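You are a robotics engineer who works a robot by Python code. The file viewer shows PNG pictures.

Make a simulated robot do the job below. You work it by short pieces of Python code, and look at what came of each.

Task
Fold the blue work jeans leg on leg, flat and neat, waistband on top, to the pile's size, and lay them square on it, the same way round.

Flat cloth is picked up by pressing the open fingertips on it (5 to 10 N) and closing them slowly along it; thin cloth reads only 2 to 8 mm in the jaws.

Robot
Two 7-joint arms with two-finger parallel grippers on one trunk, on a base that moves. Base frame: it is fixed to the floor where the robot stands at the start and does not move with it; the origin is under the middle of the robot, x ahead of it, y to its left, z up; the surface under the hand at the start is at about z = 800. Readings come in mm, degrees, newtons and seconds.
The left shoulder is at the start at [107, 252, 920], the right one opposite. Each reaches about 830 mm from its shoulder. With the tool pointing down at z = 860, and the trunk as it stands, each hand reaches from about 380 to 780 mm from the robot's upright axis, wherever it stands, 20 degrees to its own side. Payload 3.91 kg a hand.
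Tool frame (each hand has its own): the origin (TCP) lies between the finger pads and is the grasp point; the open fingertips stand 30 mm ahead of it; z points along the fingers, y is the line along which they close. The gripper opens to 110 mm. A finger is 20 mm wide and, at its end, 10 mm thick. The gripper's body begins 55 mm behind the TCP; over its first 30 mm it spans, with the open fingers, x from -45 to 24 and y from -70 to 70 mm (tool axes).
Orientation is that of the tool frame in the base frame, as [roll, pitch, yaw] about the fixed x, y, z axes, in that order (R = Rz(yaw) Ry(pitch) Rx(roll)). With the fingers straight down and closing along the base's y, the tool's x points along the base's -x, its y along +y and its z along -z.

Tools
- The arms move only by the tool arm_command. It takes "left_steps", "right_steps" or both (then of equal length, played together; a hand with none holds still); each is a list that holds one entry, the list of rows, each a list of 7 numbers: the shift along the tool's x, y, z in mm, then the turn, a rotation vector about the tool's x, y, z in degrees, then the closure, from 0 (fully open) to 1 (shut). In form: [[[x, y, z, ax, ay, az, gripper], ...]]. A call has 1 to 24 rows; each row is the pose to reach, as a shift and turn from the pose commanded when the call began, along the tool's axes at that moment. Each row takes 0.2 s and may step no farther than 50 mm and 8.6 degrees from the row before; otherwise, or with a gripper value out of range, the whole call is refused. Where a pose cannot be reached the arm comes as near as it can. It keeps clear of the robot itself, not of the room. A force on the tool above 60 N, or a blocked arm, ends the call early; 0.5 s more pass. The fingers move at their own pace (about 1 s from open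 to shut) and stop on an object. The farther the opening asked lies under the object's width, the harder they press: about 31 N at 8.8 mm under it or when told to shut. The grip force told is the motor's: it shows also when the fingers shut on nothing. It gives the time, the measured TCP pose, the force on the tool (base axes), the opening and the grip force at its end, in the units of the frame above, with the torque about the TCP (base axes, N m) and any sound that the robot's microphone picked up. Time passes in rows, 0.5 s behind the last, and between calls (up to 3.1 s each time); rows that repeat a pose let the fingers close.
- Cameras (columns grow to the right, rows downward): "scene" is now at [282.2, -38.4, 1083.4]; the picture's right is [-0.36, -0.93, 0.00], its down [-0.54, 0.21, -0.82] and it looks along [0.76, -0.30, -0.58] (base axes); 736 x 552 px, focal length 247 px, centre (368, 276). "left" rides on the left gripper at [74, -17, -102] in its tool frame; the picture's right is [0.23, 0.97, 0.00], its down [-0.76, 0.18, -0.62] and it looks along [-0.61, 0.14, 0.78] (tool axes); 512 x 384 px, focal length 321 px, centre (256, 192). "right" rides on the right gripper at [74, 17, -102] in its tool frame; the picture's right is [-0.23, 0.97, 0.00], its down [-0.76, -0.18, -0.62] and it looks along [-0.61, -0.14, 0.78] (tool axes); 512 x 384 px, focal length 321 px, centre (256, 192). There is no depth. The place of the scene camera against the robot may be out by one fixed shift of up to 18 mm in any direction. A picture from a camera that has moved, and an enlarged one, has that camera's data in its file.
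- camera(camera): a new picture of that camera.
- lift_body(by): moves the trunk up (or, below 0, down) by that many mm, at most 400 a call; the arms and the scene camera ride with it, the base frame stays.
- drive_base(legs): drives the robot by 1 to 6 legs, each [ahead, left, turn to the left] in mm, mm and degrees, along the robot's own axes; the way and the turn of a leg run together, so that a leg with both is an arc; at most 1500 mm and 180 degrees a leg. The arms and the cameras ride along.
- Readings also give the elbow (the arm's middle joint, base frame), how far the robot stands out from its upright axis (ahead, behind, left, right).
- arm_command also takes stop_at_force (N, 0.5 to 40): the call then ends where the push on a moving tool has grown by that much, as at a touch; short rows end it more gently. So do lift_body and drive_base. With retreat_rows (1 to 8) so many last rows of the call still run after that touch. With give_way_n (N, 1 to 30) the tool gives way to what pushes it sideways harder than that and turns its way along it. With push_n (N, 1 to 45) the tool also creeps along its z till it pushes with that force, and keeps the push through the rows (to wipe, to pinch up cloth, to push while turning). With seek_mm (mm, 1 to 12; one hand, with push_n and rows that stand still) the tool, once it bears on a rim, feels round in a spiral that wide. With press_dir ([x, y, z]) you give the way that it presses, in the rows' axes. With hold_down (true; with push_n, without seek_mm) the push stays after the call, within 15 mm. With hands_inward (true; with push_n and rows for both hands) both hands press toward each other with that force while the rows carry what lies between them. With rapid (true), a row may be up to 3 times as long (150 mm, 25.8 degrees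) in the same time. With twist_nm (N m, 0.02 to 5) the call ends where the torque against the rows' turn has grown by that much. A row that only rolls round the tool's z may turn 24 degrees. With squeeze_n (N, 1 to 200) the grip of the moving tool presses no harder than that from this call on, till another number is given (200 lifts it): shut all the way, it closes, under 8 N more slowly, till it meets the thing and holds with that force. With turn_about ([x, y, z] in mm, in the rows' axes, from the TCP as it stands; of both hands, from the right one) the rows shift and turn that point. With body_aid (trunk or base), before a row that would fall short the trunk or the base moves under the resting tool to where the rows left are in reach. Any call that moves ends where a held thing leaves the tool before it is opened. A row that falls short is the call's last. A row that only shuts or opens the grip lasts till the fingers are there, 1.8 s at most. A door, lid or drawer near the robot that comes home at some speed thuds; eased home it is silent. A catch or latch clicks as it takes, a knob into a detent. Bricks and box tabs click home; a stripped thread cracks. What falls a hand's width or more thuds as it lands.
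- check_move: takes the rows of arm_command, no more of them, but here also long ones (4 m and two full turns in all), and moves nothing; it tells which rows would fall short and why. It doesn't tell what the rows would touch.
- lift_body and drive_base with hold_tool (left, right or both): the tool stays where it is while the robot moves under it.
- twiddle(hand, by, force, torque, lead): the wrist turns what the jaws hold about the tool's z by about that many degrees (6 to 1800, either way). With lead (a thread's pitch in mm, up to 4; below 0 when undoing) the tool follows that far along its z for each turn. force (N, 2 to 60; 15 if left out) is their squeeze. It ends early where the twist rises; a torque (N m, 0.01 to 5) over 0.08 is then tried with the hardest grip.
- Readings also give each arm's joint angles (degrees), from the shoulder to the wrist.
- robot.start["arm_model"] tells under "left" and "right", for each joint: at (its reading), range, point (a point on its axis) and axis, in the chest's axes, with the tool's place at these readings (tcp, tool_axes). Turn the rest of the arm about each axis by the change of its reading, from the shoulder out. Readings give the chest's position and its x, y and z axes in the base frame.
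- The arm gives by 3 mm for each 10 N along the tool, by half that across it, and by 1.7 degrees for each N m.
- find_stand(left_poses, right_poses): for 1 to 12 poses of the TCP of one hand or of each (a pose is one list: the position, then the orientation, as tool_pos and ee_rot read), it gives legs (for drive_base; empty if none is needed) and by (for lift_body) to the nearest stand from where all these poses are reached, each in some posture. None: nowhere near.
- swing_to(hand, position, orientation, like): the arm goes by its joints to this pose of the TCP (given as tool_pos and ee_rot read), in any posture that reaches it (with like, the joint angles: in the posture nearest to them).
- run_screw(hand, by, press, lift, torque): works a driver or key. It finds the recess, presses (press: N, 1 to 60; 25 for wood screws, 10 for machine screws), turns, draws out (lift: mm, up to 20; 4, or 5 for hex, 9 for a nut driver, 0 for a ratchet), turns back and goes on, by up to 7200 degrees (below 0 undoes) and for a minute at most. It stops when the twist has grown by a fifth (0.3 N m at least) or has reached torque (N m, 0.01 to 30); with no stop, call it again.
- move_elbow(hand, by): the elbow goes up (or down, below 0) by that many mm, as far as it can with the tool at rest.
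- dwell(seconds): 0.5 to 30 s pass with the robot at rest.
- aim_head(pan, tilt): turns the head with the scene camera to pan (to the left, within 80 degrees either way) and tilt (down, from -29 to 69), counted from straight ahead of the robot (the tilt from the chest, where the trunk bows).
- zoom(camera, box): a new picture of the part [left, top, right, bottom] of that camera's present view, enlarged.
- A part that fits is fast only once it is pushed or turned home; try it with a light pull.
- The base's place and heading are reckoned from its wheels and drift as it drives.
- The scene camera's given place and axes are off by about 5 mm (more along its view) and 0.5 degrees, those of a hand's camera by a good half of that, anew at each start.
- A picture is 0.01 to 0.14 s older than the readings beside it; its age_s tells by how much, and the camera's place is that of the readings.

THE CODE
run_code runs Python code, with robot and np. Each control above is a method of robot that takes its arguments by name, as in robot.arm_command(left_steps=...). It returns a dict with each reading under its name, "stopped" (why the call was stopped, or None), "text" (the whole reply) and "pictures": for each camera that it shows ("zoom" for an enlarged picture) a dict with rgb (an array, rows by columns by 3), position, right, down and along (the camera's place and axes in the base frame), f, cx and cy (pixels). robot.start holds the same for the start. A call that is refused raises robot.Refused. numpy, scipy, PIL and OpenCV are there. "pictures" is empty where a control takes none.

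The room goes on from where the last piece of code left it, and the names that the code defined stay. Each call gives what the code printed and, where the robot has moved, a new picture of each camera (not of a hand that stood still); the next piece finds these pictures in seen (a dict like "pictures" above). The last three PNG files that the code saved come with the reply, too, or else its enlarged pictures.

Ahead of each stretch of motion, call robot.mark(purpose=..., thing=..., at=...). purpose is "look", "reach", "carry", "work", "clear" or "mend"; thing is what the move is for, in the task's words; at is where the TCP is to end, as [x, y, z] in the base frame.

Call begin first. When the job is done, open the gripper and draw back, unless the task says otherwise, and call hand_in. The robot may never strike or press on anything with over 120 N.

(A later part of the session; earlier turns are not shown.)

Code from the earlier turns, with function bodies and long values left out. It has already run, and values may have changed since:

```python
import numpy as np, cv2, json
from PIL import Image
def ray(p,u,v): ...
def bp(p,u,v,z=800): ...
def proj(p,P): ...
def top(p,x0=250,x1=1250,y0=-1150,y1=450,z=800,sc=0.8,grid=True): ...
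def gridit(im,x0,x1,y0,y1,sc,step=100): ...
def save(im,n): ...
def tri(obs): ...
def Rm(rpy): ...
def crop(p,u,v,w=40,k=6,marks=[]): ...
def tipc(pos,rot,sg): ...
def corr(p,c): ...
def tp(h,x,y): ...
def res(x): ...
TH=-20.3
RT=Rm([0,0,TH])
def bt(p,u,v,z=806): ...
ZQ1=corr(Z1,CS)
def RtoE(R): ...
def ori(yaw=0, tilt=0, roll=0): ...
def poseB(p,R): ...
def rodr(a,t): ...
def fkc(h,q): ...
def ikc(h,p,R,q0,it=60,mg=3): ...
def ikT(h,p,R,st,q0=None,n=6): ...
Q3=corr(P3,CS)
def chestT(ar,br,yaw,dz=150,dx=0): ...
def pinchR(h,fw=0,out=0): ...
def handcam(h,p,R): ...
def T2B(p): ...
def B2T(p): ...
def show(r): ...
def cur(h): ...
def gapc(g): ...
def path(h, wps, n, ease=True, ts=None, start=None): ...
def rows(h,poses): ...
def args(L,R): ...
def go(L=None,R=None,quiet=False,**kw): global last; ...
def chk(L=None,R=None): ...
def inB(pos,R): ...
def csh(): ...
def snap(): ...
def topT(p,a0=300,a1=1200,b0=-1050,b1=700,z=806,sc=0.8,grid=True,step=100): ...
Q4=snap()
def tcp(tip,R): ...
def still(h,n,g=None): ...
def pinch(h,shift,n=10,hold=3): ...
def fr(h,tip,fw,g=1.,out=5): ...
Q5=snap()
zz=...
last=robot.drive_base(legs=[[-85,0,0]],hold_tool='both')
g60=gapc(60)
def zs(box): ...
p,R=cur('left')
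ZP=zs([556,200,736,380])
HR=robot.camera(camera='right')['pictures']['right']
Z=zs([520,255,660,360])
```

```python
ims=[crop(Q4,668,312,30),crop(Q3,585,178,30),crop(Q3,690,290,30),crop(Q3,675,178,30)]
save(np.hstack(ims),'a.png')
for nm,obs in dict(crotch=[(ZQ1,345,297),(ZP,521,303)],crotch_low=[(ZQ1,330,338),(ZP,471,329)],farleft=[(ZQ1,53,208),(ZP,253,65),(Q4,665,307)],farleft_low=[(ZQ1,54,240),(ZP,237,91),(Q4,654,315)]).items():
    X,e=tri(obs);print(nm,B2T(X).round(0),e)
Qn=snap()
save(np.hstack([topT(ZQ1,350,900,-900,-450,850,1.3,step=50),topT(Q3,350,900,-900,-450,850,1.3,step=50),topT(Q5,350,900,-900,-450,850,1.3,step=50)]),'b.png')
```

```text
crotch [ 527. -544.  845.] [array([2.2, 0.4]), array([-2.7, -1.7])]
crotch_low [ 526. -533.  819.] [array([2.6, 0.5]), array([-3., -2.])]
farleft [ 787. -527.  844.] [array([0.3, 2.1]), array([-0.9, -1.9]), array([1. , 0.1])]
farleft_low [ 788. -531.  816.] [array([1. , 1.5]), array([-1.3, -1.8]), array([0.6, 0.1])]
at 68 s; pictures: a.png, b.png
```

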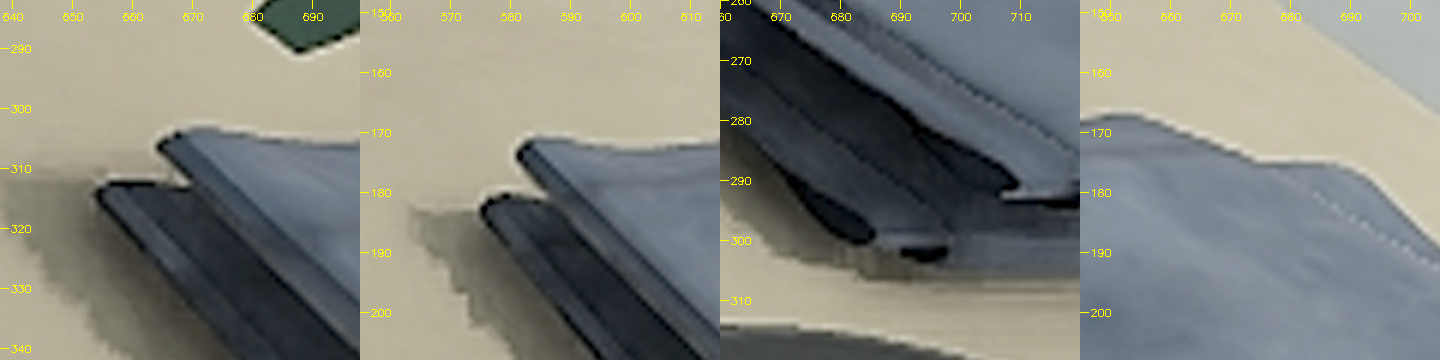

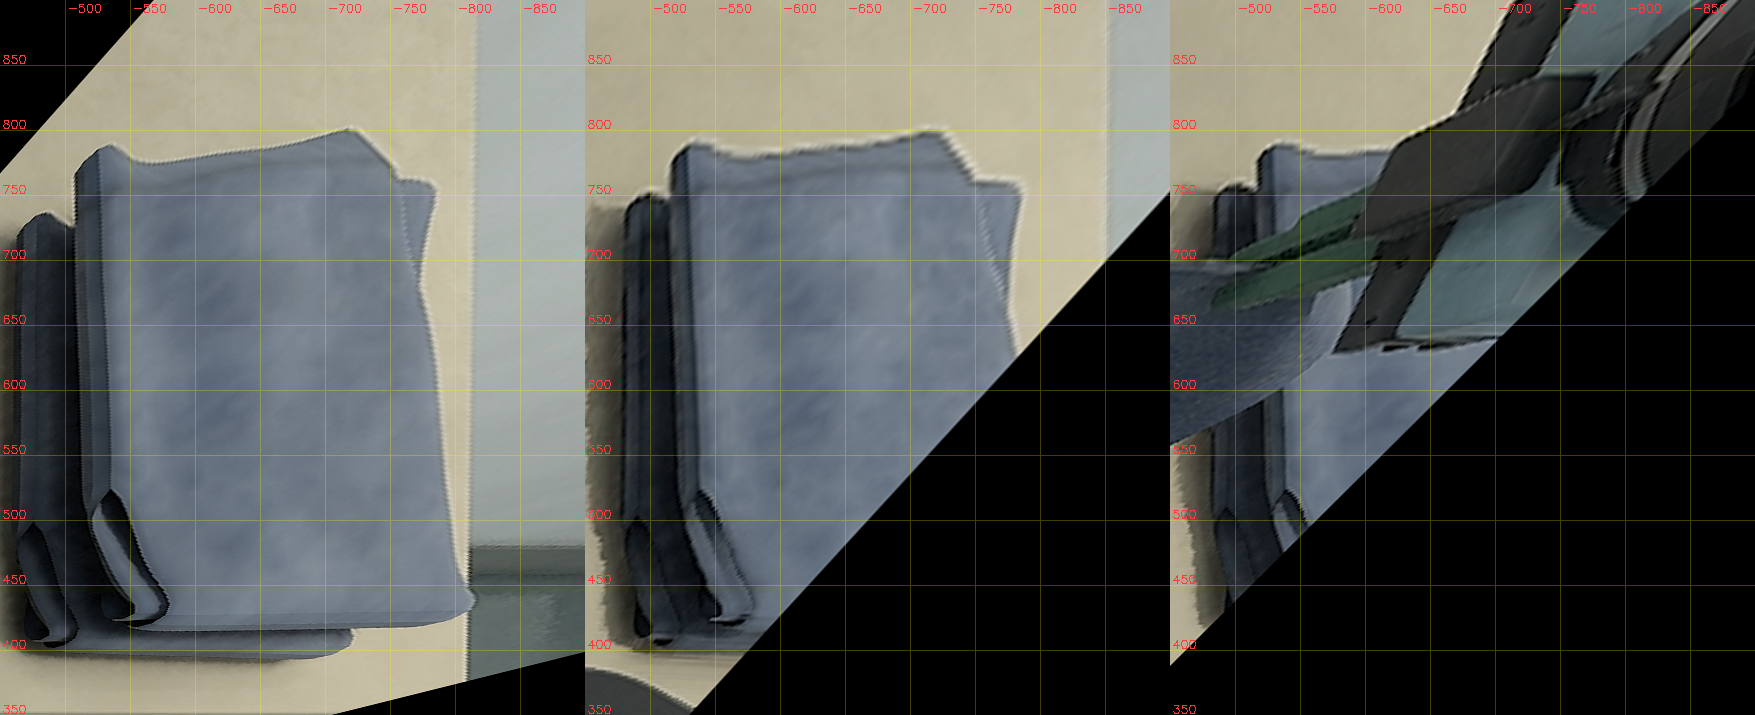

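```python
RH=Rm([5,0,0])@ori(0,0)
robot.mark(purpose="reach",thing="hems of the jeans",at=T2B([546,-441,832]).round(0).tolist())
go(None,path('right',[(tcp([546,-438,816],RH),RH,g60)],5))
go(None,still('right',8),push_n=7);print(RT.T@last['right_wrist_torque'])
```

```text
stopped: None | t 69.1
left T [545.3 560.4 933.9] z [ 0. -0. -1.] y [ 1. -0.  0.] F [-0.4 -0.1 -0.2] gap 50.2 grip 0.0 q [123.3, 63.8, -82.4, 72.5, 88.1, -98.4, -82.0] elb [ 240.  574. 1078.]
right T [ 545.8 -440.9  846.1] z [-0.01  0.09 -1.  ] y [0.   1.   0.09] F [-0.   0.1  0.2] gap 59.8 grip 0.0 q [106.8, 64.7, -74.3, 79.1, 88.4, -89.9, 14.1] elb [ 242. -503. 1034.]
robot T [ 1.5 28.4] 0.8 chest [  54.4   34.7 1080.4] [-333.0, 181.0] [610.0, 310.0, 620.0, 610.0] [0.0, 48.0]
["right joints allow a turn about the tool's z of: [150.0, -180.0]"]
stopped: None | t 70.8
left T [544.9 560.7 933.9] z [ 0.01 -0.   -1.  ] y [ 1.   -0.    0.01] F [-0.2 -0.2 -0.2] gap 50.2 grip 0.1 q [123.3, 63.8, -82.5, 72.5, 88.1, -98.4, -82.0] elb [ 240.  574. 1078.]
right T [ 545.9 -439.3  832.5] z [ 0.    0.08 -1.  ] y [0.   1.   0.08] F [-0.9 -0.3  7.5] gap 59.6 grip 0.1 q [105.2, 64.5, -74.4, 79.3, 87.5, -88.0, 14.5] elb [ 242. -504. 1029.]
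robot T [ 1.5 28.4] 0.8 chest [  53.8   35.  1080.8] [-333.0, 181.0] [610.0, 310.0, 620.0, 610.0] [0.0, 48.0]
['left_mean force: [-0.4, -0.14, -0.22]', 'right_mean force: [-0.37, 0.2, 2.26]', "right joints allow a turn about the tool's z of: [150.0, -180.0]"]
[-0.23409042 -0.00129473 -0.02      ]
at 71 s; pictures: scene, right
```

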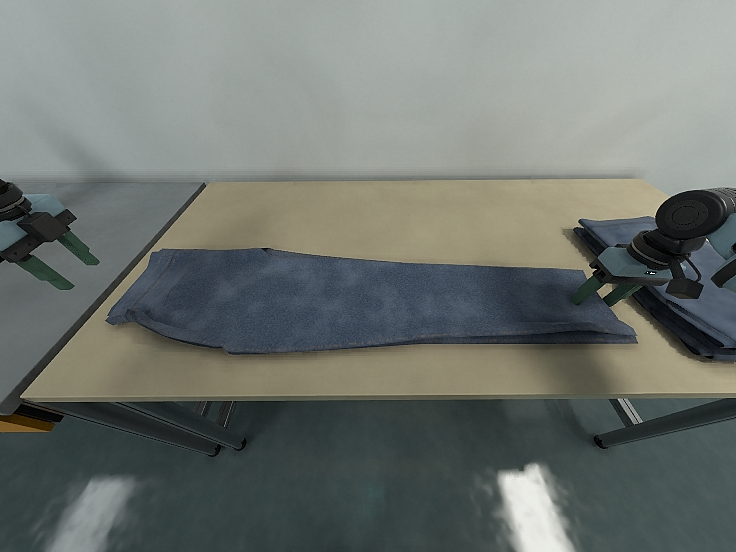

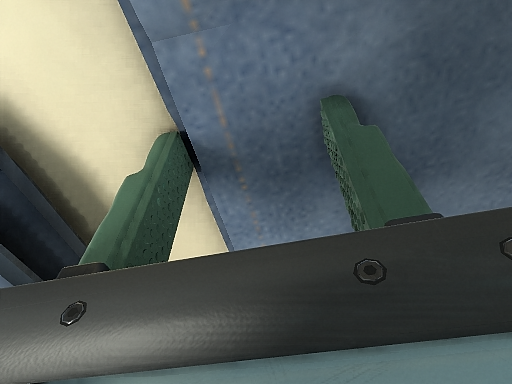

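```python
robot.mark(purpose="work",thing="hems of the jeans",at=T2B([546,-415,835]).round(0).tolist())
go(None,pinch('right',[0,24,0],n=12),push_n=7);print(RT.T@last['right_wrist_torque'])
zz([[540,255,680,360]])
```

```text
stopped: None | t 74.0
left T [545.1 560.5 934. ] z [ 0.01 -0.   -1.  ] y [ 1.   -0.    0.01] F [-0.2 -0.5 -0.3] gap 50.2 grip 0.1 q [123.3, 63.8, -82.4, 72.5, 88.1, -98.4, -82.0] elb [ 240.  574. 1078.]
right T [ 546.4 -415.2  832.1] z [-0.    0.08 -1.  ] y [0.   1.   0.08] F [-0.5 -2.1  6.1] gap 8.6 grip 29.6 q [104.8, 63.4, -74.1, 82.3, 86.9, -88.3, 18.6] elb [ 247. -500. 1027.]
robot T [ 1.5 28.4] 0.8 chest [  54.    34.8 1080.7] [-333.0, 181.0] [610.0, 310.0, 620.0, 600.0] [0.0, 48.0]
['left_mean force: [-0.42, -0.21, -0.25]', 'right_mean force: [-1.15, -1.87, 6.24]', "right joints allow a turn about the tool's z of: [150.0, -190.0]"]
[-0.07503111 -0.02775485  0.        ]
at 74 s; pictures: scene, right, z.png
```

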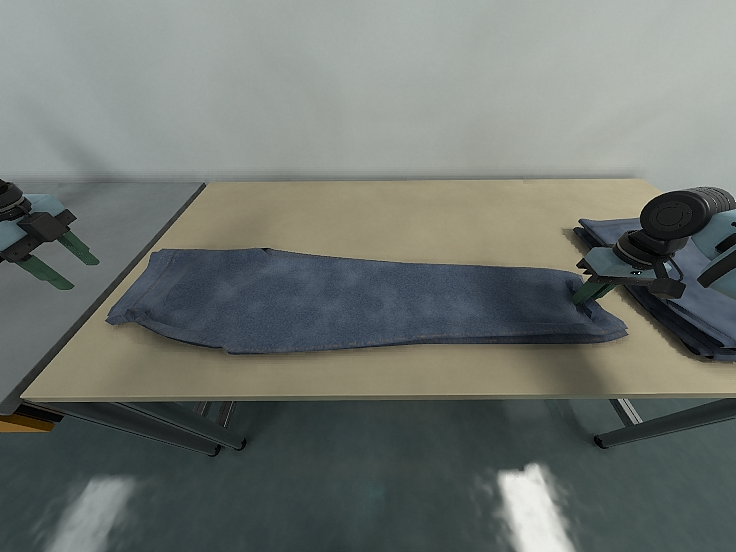

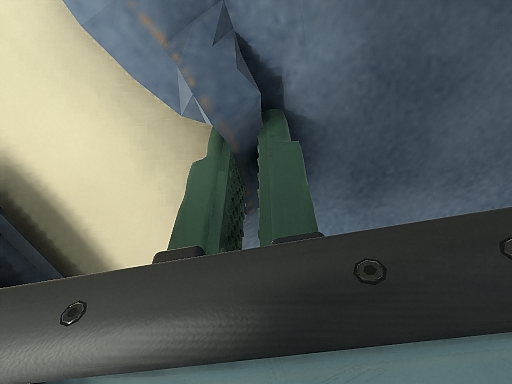

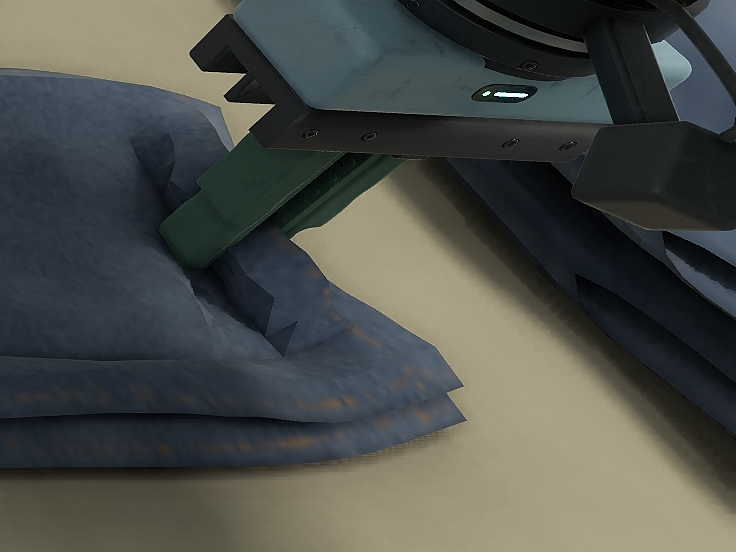

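```python
def hr(t,yaw=0): return Rm([t,0,0])@ori(yaw,0)
def fh(tip,t,g=1.,yaw=0):
    R=hr(t,yaw);return (tcp(tip,R),R,g)
robot.mark(purpose="work",thing="hems of the jeans",at=T2B([546,-325,975]).round(0).tolist())
Rp=path('right',[fh([546,-400,860],0),fh([546,-368,920],-10),fh([546,-325,950],-20)],11)
Lp=path('left',[([510,480,990],ori(-60,0),gapc(50))],11)
go(Lp,Rp)
zz([[500,220,700,370]])
```

```text
stopped: None | t 76.7
left T [510.6 479.6 990.1] z [-0.    0.01 -1.  ] y [ 0.86  0.5  -0.  ] F [ 0.  -0.4  0.1] gap 50.2 grip 0.0 q [130.1, 65.1, -82.3, 90.3, 93.4, -105.5, -34.6] elb [ 231.  578. 1098.]
right T [ 545.6 -314.5  975.4] z [-0.   -0.34 -0.94] y [-0.    0.94 -0.34] F [-0.3  0.1 -1.3] gap 7.8 grip 26.7 q [132.7, 49.3, -91.1, 93.9, 83.3, -110.4, 42.0] elb [ 312. -448. 1115.]
robot T [ 1.5 28.5] 0.8 chest [  54.4   34.7 1080.6] [-333.0, 181.0] [600.0, 310.0, 610.0, 550.0] [0.0, 48.0]
["left joints allow a turn about the tool's z of: [130.0, -200.0]", "right joints allow a turn about the tool's z of: [130.0, -210.0]"]
at 77 s; pictures: scene, right, left, z.png
```

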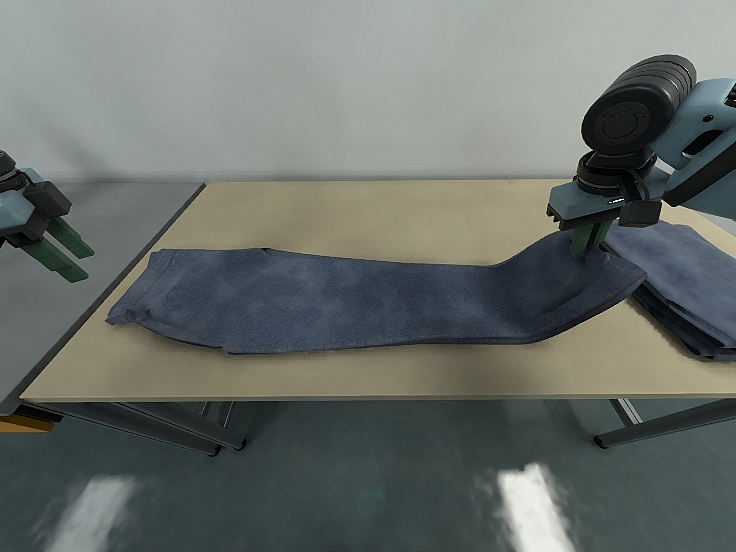

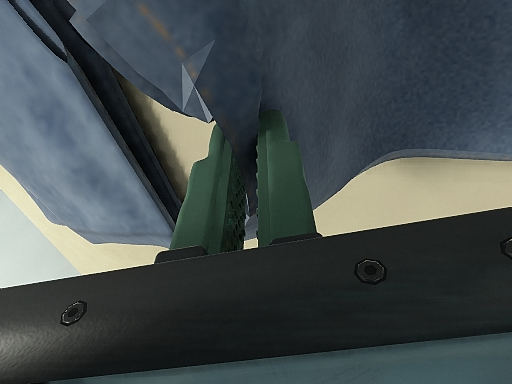

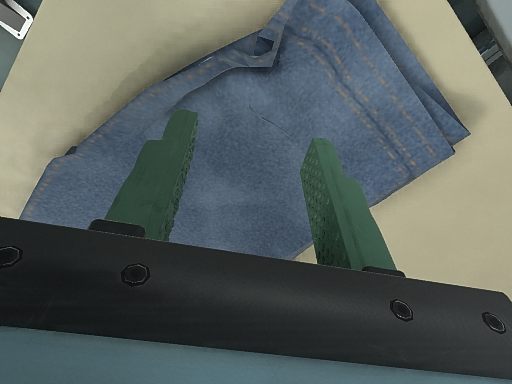

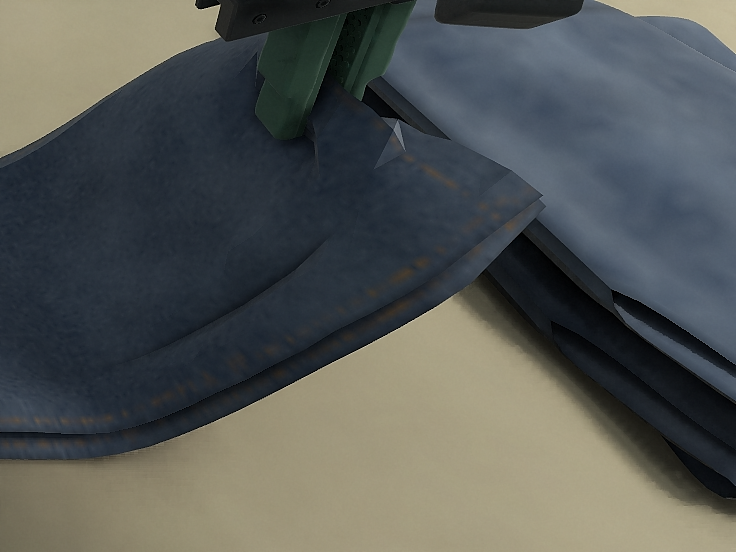

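```python
def legto(a,b,yaw=None):
    x,y,hd=last['robot x, y, heading'];d=Rm([0,0,hd]).T@(T2B([a,b,0])-[x,y,0]);return [float(d[0]),float(d[1]),0. if yaw is None else float(yaw+TH-hd)]
def rpos():
    x,y,hd=last['robot x, y, heading'];return B2T([x,y,0])[:2],hd-TH
robot.mark(purpose="work",thing="hems of the jeans",at=T2B([546,-50,975]).round(0).tolist())
(a,b),_=rpos()
last=robot.drive_base(legs=[legto(a,b+265)]);show(last)
Q=snap();save(topT(Q,z=808,a0=350,a1=850,b0=-500,b1=700,sc=1.1,step=50),'a.png')
```

```text
stopped: None | t 80.1
left T [507.9 742.3 989.5] z [-0.    0.01 -1.  ] y [ 0.86  0.51 -0.  ] F [-0.2 -0.2 -0.1] gap 50.2 grip 0.0 q [130.0, 65.1, -82.3, 90.3, 93.4, -105.4, -34.7] elb [ 227.  839. 1098.]
right T [546.9 -52.3 974.9] z [-0.   -0.34 -0.94] y [-0.01  0.94 -0.34] F [-0.   0.1 -1. ] gap 7.8 grip 27.2 q [132.6, 49.4, -91.1, 93.8, 83.3, -110.4, 42.0] elb [ 313. -186. 1115.]
robot T [ -6.1 292.9] 1.1 chest [  53.8  295.4 1080.6] [-333.0, 181.0] [600.0, 310.0, 610.0, 550.0] [0.0, 48.0]
at 81 s; pictures: scene, right, left, a.png
```

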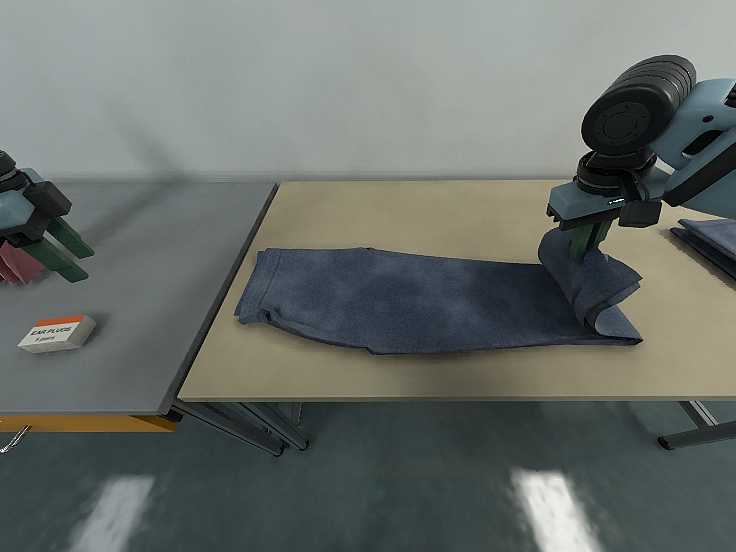

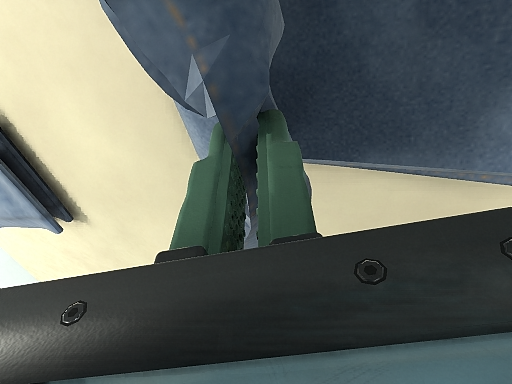

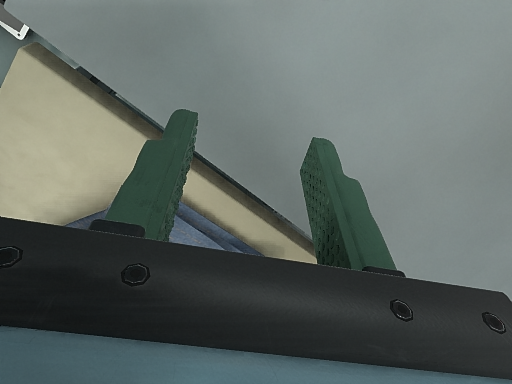

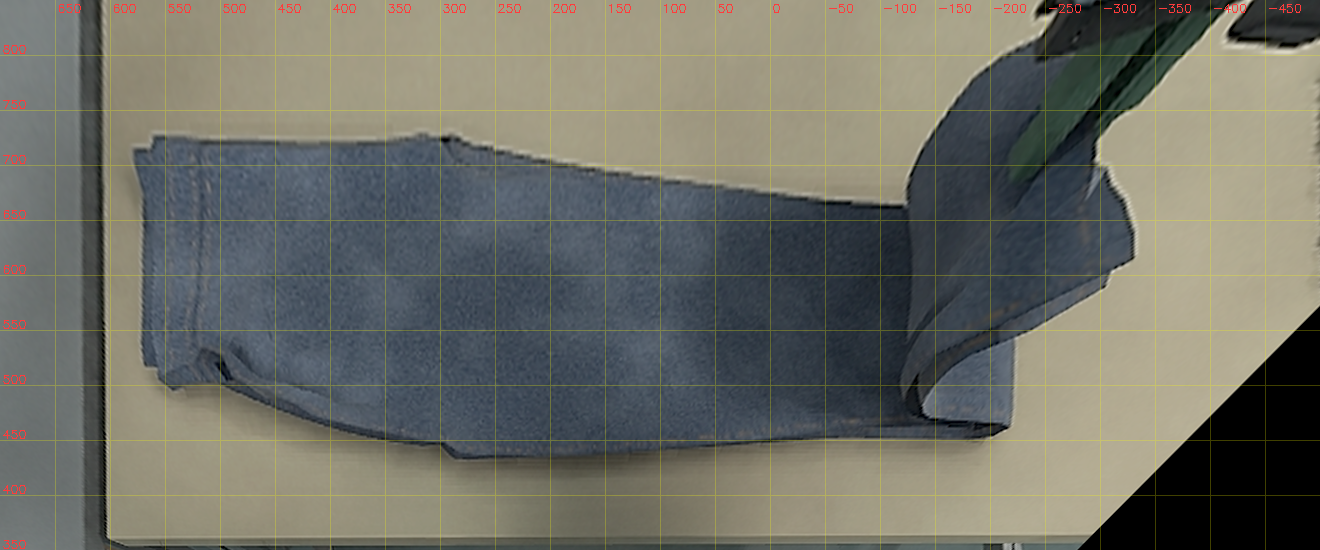

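```python
robot.mark(purpose="work",thing="hems of the jeans",at=T2B([548,66,866]).round(0).tolist())
Rp=path('right',[fh([547,-18,928],-45),fh([548,18,890],-60),fh([548,38,856],-60)],13)
c=chk(None,Rp)
if 'every row' in c['text']:
    go(None,Rp)
    Q=snap();save(topT(Q,z=816,a0=350,a1=850,b0=-500,b1=700,sc=1.1,step=50),'a.png')
    zz([[460,225,680,390]])
```

```text
every row is in reach
stopped: None | t 84.3
left T [508.  742.1 989.6] z [-0.    0.01 -1.  ] y [ 0.86  0.51 -0.  ] F [-0.1 -0.5 -0.2] gap 50.2 grip 0.1 q [130.0, 65.1, -82.3, 90.3, 93.4, -105.4, -34.7] elb [ 228.  839. 1098.]
right T [548.1  63.6 871.2] z [-0.   -0.86 -0.5 ] y [-0.    0.5  -0.86] F [ 0.  -0.6 -0.6] gap 6.7 grip 23.5 q [134.0, 11.7, -127.4, 83.2, 83.7, -112.6, 65.4] elb [ 402.    5. 1122.]
robot T [ -6.2 293.1] 1.1 chest [  54.   295.4 1080.6] [-333.0, 181.0] [600.0, 310.0, 610.0, 370.0] [0.0, 48.0]
["right joints allow a turn about the tool's z of: [100.0, -230.0]"]
at 85 s; pictures: scene, right, a.png, z.png
```

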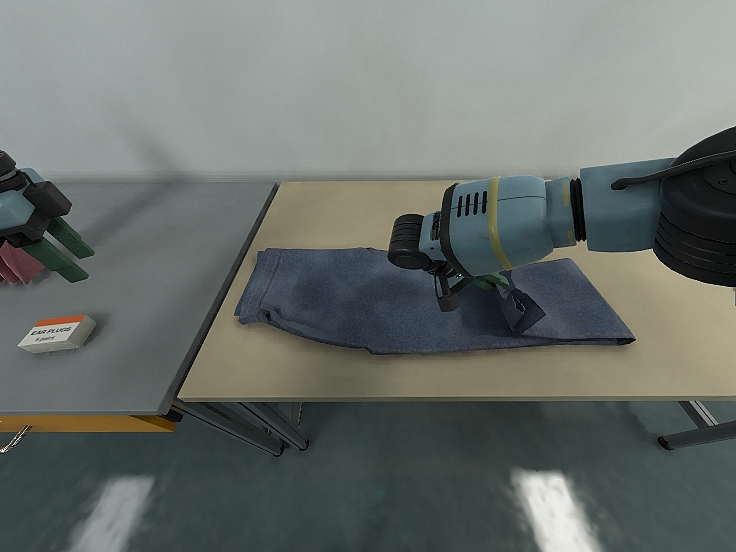

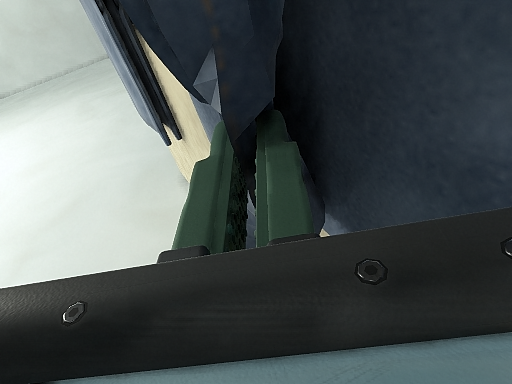

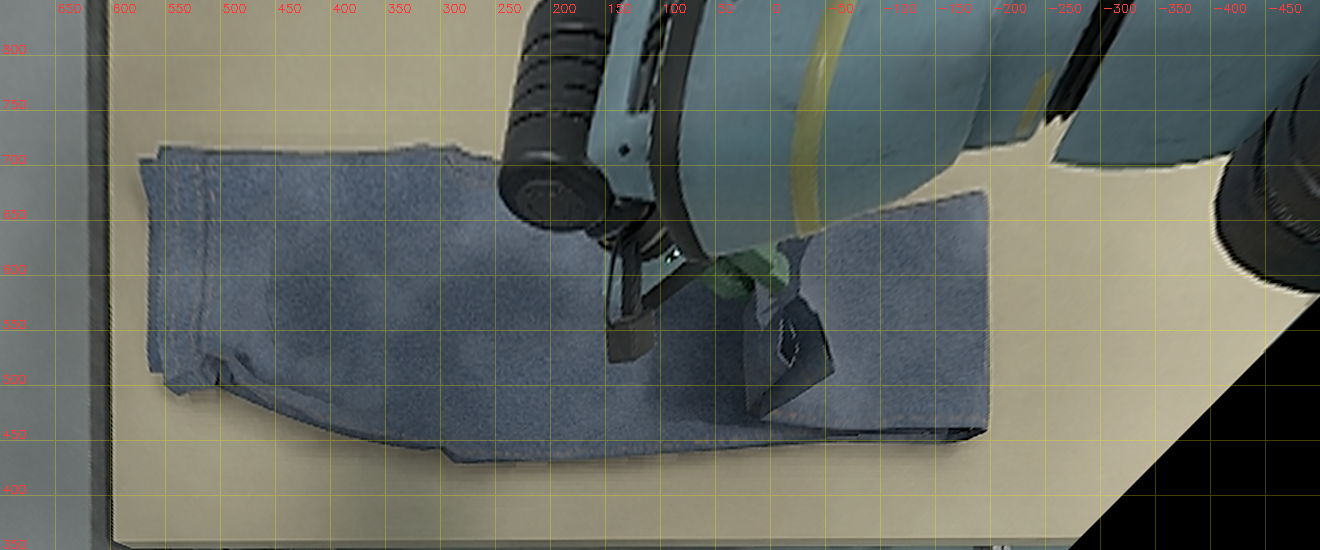

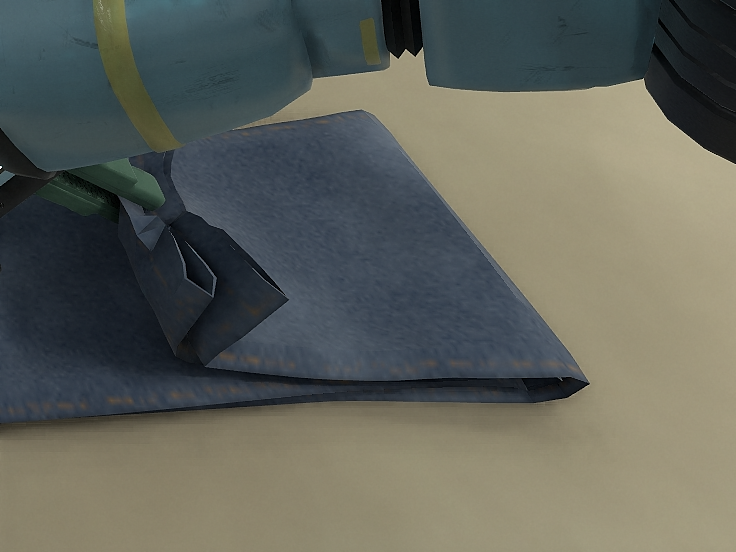

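```python
Rp=path('right',[fh([548,76,852],-60)],5)
c=chk(None,Rp)
if 'every row' in c['text']:
    go(None,Rp)
    Q=snap();save(topT(Q,z=814,a0=350,a1=850,b0=-500,b1=700,sc=1.1,step=50),'a.png')
    zz([[440,225,660,390]])
```

```text
every row is in reach
stopped: None | t 86.0
left T [507.9 742.1 989.7] z [-0.    0.01 -1.  ] y [ 0.86  0.51 -0.  ] F [-0.2 -0.6 -0.4] gap 50.2 grip 0.1 q [130.1, 65.1, -82.3, 90.2, 93.4, -105.5, -34.7] elb [ 228.  839. 1098.]
right T [548.  102.3 866.9] z [-0.   -0.87 -0.5 ] y [-0.    0.5  -0.87] F [-0.2 -0.5 -0.8] gap 6.7 grip 23.9 q [132.4, 5.7, -126.7, 78.1, 86.0, -113.8, 65.9] elb [ 406.   39. 1113.]
robot T [ -6.2 293.1] 1.1 chest [  53.9  295.2 1080.3] [-333.0, 181.0] [600.0, 310.0, 610.0, 340.0] [0.0, 48.0]
["right joints allow a turn about the tool's z of: [100.0, -230.0]"]
at 86 s; pictures: scene, right, a.png, z.png
```

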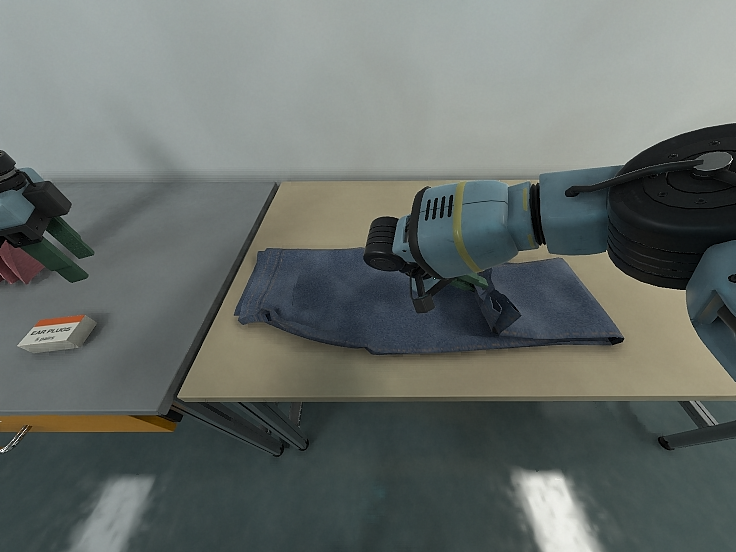

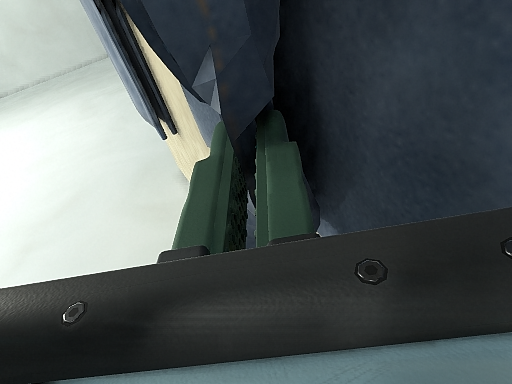

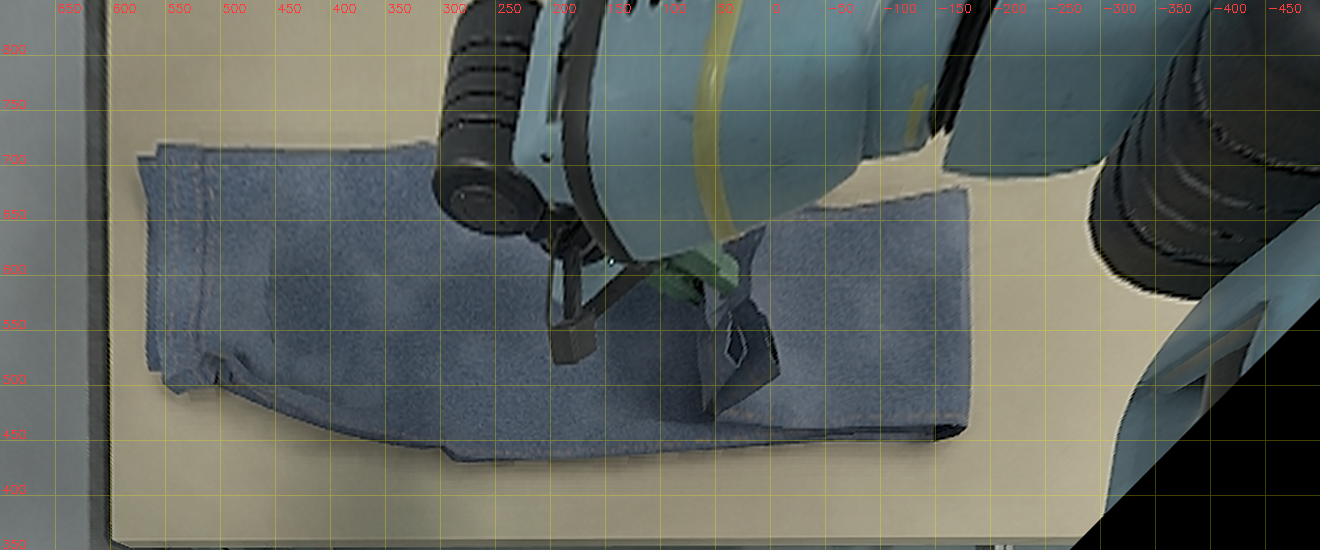

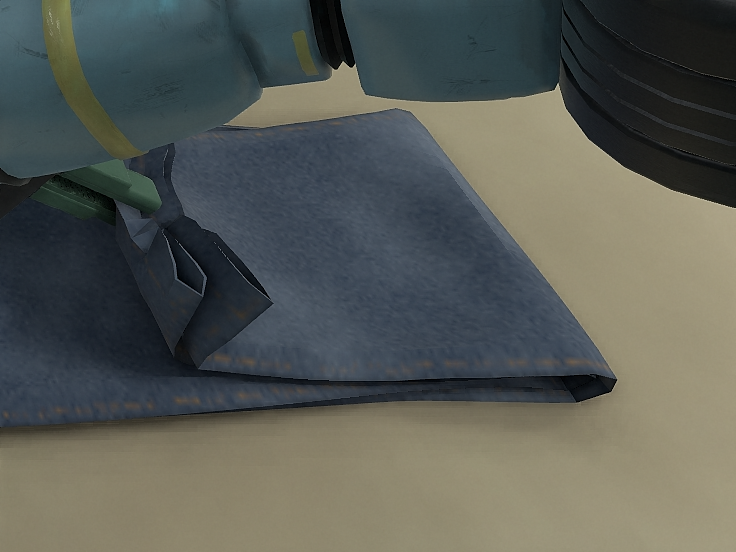

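```python
robot.mark(purpose="clear",thing="hems of the jeans",at=T2B([570,190,965]).round(0).tolist())
g70=gapc(70)
Rp=path('right',[fh([548,82,864],-58,gapc(45)),fh([552,130,890],-42,g60),fh([570,185,935],-15,g70)],14,ts=[0.28,0.62,1])
c=chk(None,Rp)
if 'every row' in c['text']:
    go(None,Rp)
```

```text
every row is in reach
stopped: None | t 89.5
left T [507.9 742.2 989.6] z [-0.    0.01 -1.  ] y [ 0.86  0.51 -0.  ] F [-0.2 -0.5 -0.2] gap 50.2 grip 0.2 q [130.1, 65.1, -82.3, 90.2, 93.4, -105.5, -34.7] elb [ 228.  839. 1097.]
right T [568.7 192.9 964.2] z [ 0.01 -0.26 -0.97] y [-0.    0.97 -0.26] F [-0.2  0.  -0.2] gap 70.1 grip 0.0 q [140.6, 14.7, -105.5, 77.3, 102.2, -97.2, 59.6] elb [ 389.   -8. 1168.]
robot T [ -6.2 293.1] 1.1 chest [  53.9  295.3 1080.2] [-333.0, 181.0] [620.0, 310.0, 610.0, 380.0] [0.0, 48.0]
["right joints allow a turn about the tool's z of: [120.0, -230.0]"]
at 90 s; pictures: scene, right
```

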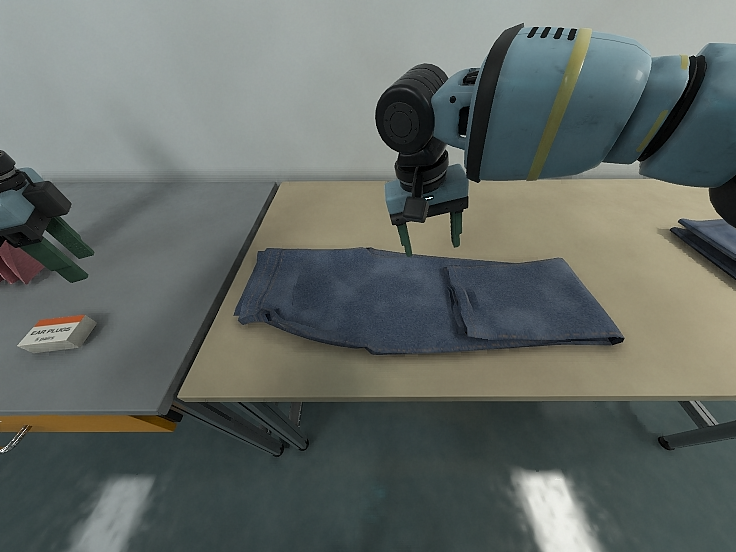

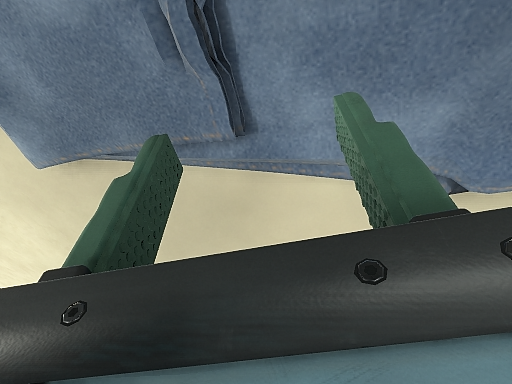

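```python
Q=snap();save(topT(Q,z=814,a0=350,a1=850,b0=-300,b1=700,sc=1.4,step=50),'a.png')
zz([[420,240,640,405],[210,230,390,365]])
save(np.array(Image.fromarray(robot.zoom(camera='right',box=[100,0,340,180])['pictures']['zoom']['rgb']).resize((736,552))),'l.png')
```

```text
at 90 s; pictures: a.png, z.png, l.png
```

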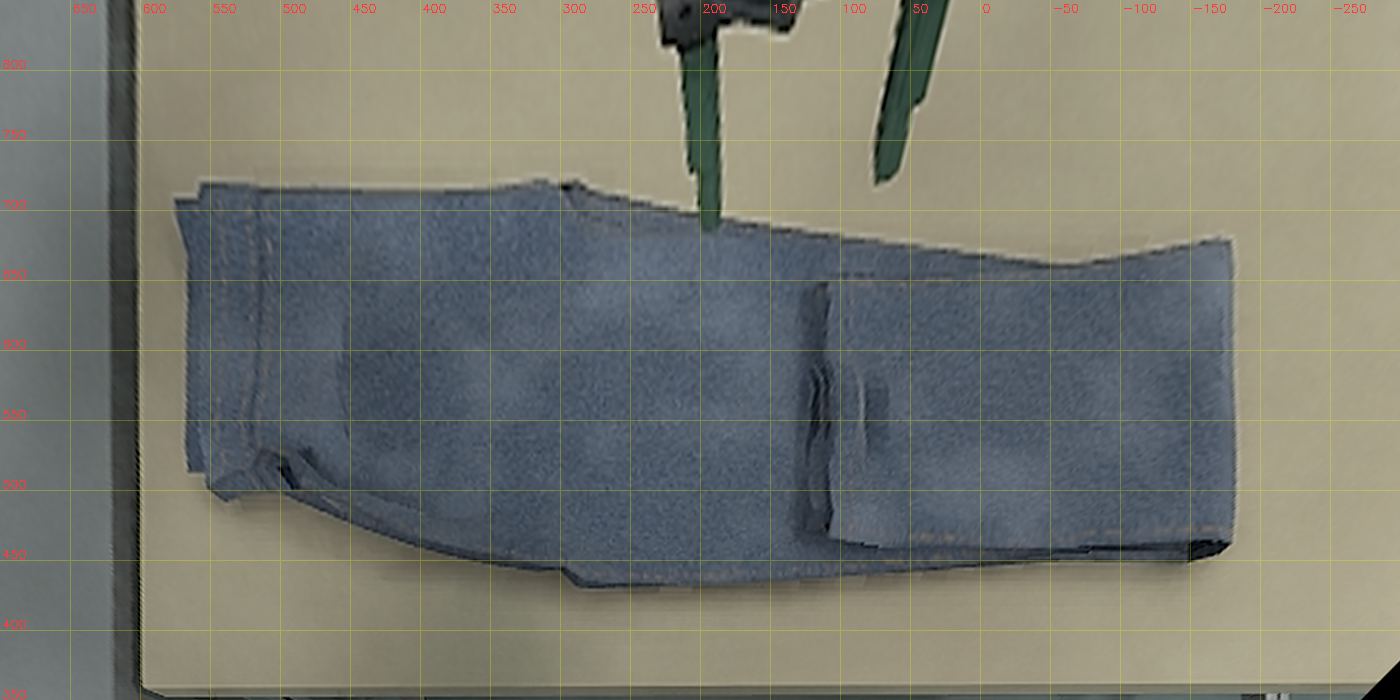

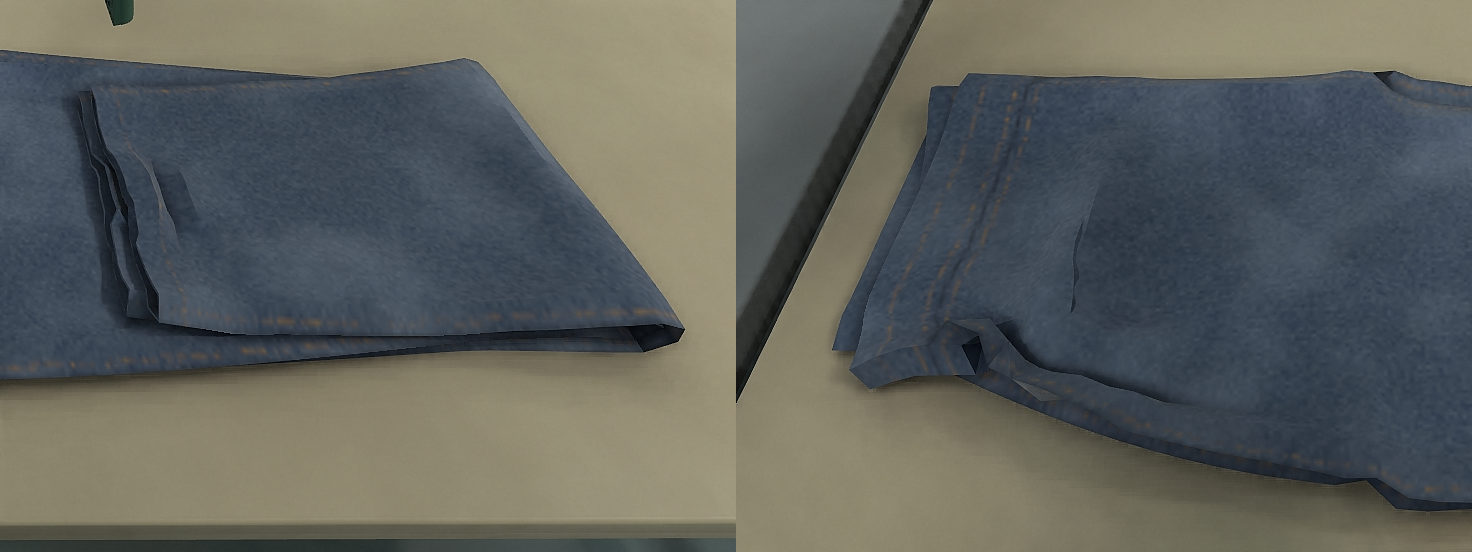

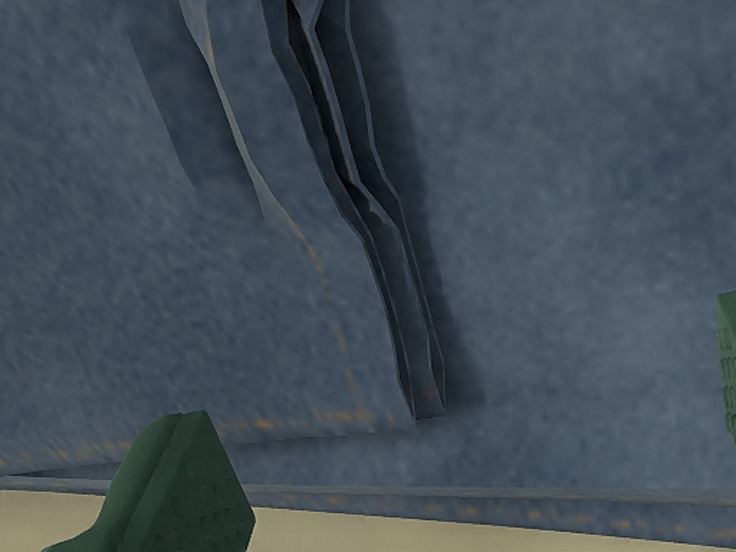

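```python
robot.mark(purpose="reach",thing="waistband",at=T2B([608,536,835]).round(0).tolist())
last=robot.drive_base(legs=[legto(30,490)]);show(last)
Rp=path('right',[fh([608,531,850],-5.5,g70)],7)
c=chk(None,Rp)
if 'every row' in c['text']:
    go(None,Rp)
    Z=zs([270,230,450,365])
    HR=robot.camera(camera='right')['pictures']['right']
    save(np.hstack([topT(Z,480,750,420,640,808,3,step=20),topT(HR,480,750,420,640,806,3,step=20)]),'a.png')
```

```text
stopped: None | t 92.2
left T [543.7 941.2 989.2] z [-0.    0.01 -1.  ] y [ 0.86  0.51 -0.  ] F [-0.2 -0.5 -0.4] gap 50.2 grip 0.0 q [130.1, 65.1, -82.3, 90.2, 93.4, -105.5, -34.7] elb [ 264. 1037. 1097.]
right T [606.7 392.2 963.8] z [ 0.01 -0.26 -0.96] y [-0.01  0.96 -0.26] F [-0.1  0.4  0. ] gap 70.1 grip 0.0 q [140.6, 14.6, -105.5, 77.1, 102.2, -97.2, 59.5] elb [ 428.  190. 1168.]
robot T [ 31.4 489.6] 0.9 chest [  91.1  492.9 1080.1] [-333.0, 182.0] [620.0, 310.0, 610.0, 380.0] [0.0, 48.0]
every row is in reach
stopped: None | t 93.9
left T [543.8 941.1 989.3] z [-0.    0.01 -1.  ] y [ 0.86  0.51 -0.  ] F [-0.2 -0.4 -0.3] gap 50.2 grip 0.1 q [129.9, 65.1, -82.4, 90.3, 93.4, -105.4, -34.7] elb [ 263. 1038. 1098.]
right T [608.4 533.8 880.2] z [-0.   -0.09 -1.  ] y [-0.    1.   -0.09] F [0.1 0.1 0. ] gap 70.1 grip 0.1 q [129.0, -3.3, -103.3, 59.7, 100.9, -86.8, 62.4] elb [ 440.  295. 1105.]
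robot T [ 31.4 489.8] 0.9 chest [  90.9  493.1 1081.1] [-333.0, 182.0] [630.0, 310.0, 610.0, 310.0] [0.0, 48.0]
["right joints allow a turn about the tool's z of: [110.0, -230.0]"]
at 94 s; pictures: scene, right, left, a.png
```

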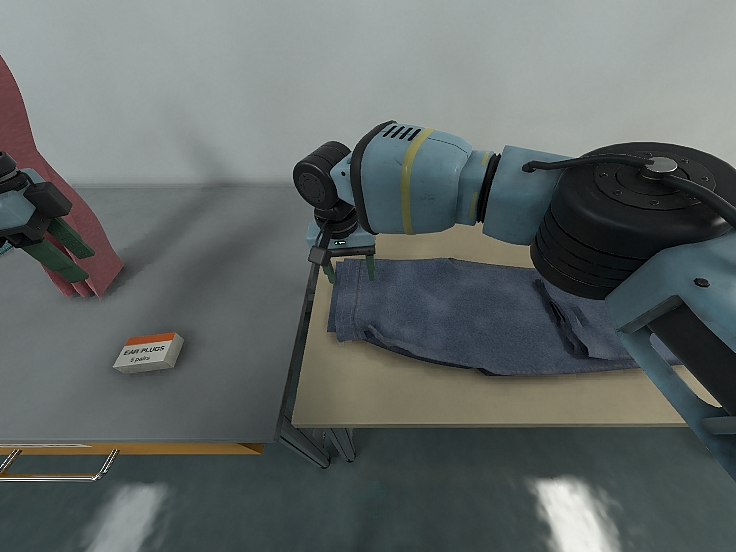

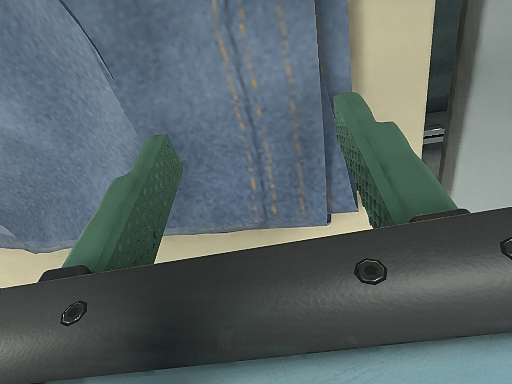

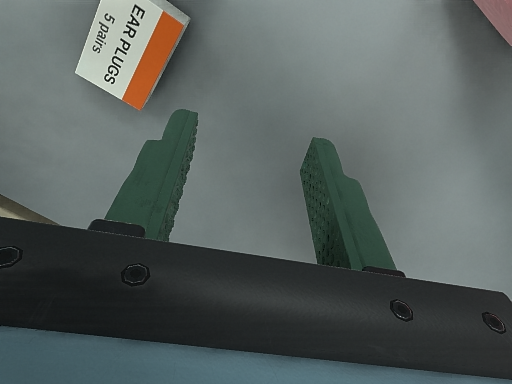

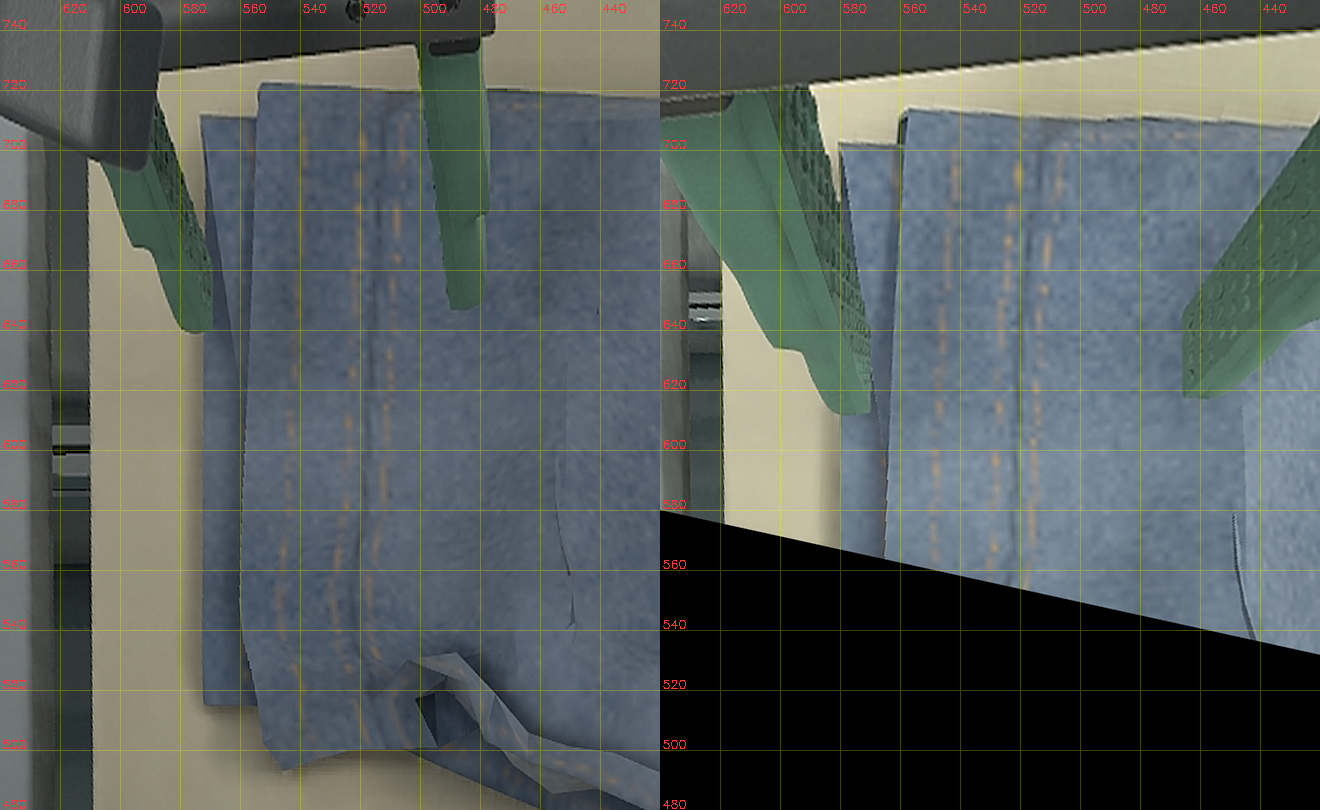

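```python
g76=gapc(76)
go(None,path('right',[fh([608,543,816],-5.5,g76)],4))
go(None,still('right',8),push_n=7);print(RT.T@last['right_wrist_torque'])
```

```text
stopped: None | t 95.1
left T [543.7 941.1 989.5] z [-0.    0.01 -1.  ] y [ 0.86  0.51 -0.  ] F [-0.3 -0.4 -0.4] gap 50.2 grip 0.1 q [129.9, 65.1, -82.4, 90.3, 93.4, -105.4, -34.7] elb [ 263. 1038. 1098.]
right T [607.6 546.  845.4] z [-0.   -0.09 -1.  ] y [ 0.    1.   -0.09] F [-0.2  0.2  0. ] gap 75.1 grip 0.2 q [125.2, -5.8, -104.2, 56.5, 98.6, -84.7, 62.3] elb [ 439.  310. 1083.]
robot T [ 31.4 489.8] 0.9 chest [  90.8  492.9 1081.1] [-333.0, 182.0] [630.0, 310.0, 610.0, 310.0] [0.0, 48.0]
["right joints allow a turn about the tool's z of: [110.0, -230.0]"]
stopped: None | t 96.9
left T [543.3 941.  989.8] z [-0.    0.01 -1.  ] y [ 0.86  0.51 -0.  ] F [-0.4 -0.4 -0.3] gap 50.2 grip 0.2 q [129.9, 65.1, -82.4, 90.3, 93.4, -105.3, -34.7] elb [ 263. 1038. 1098.]
right T [607.8 544.5 830.8] z [-0.   -0.09 -1.  ] y [ 0.    1.   -0.09] F [-0.2  0.6  7.8] gap 75.0 grip 0.1 q [123.6, -5.5, -104.4, 56.6, 97.4, -83.3, 62.3] elb [ 439.  308. 1074.]
robot T [ 31.4 489.8] 0.9 chest [  90.4  492.8 1080.9] [-333.0, 182.0] [630.0, 310.0, 610.0, 310.0] [0.0, 48.0]
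['left_mean force: [-0.45, -0.27, -0.34]', 'right_mean force: [-0.02, 0.46, 2.06]', "right joints allow a turn about the tool's z of: [110.0, -230.0]"]
[ 0.32929031  0.08982145 -0.01      ]
at 97 s; pictures: scene, right
```

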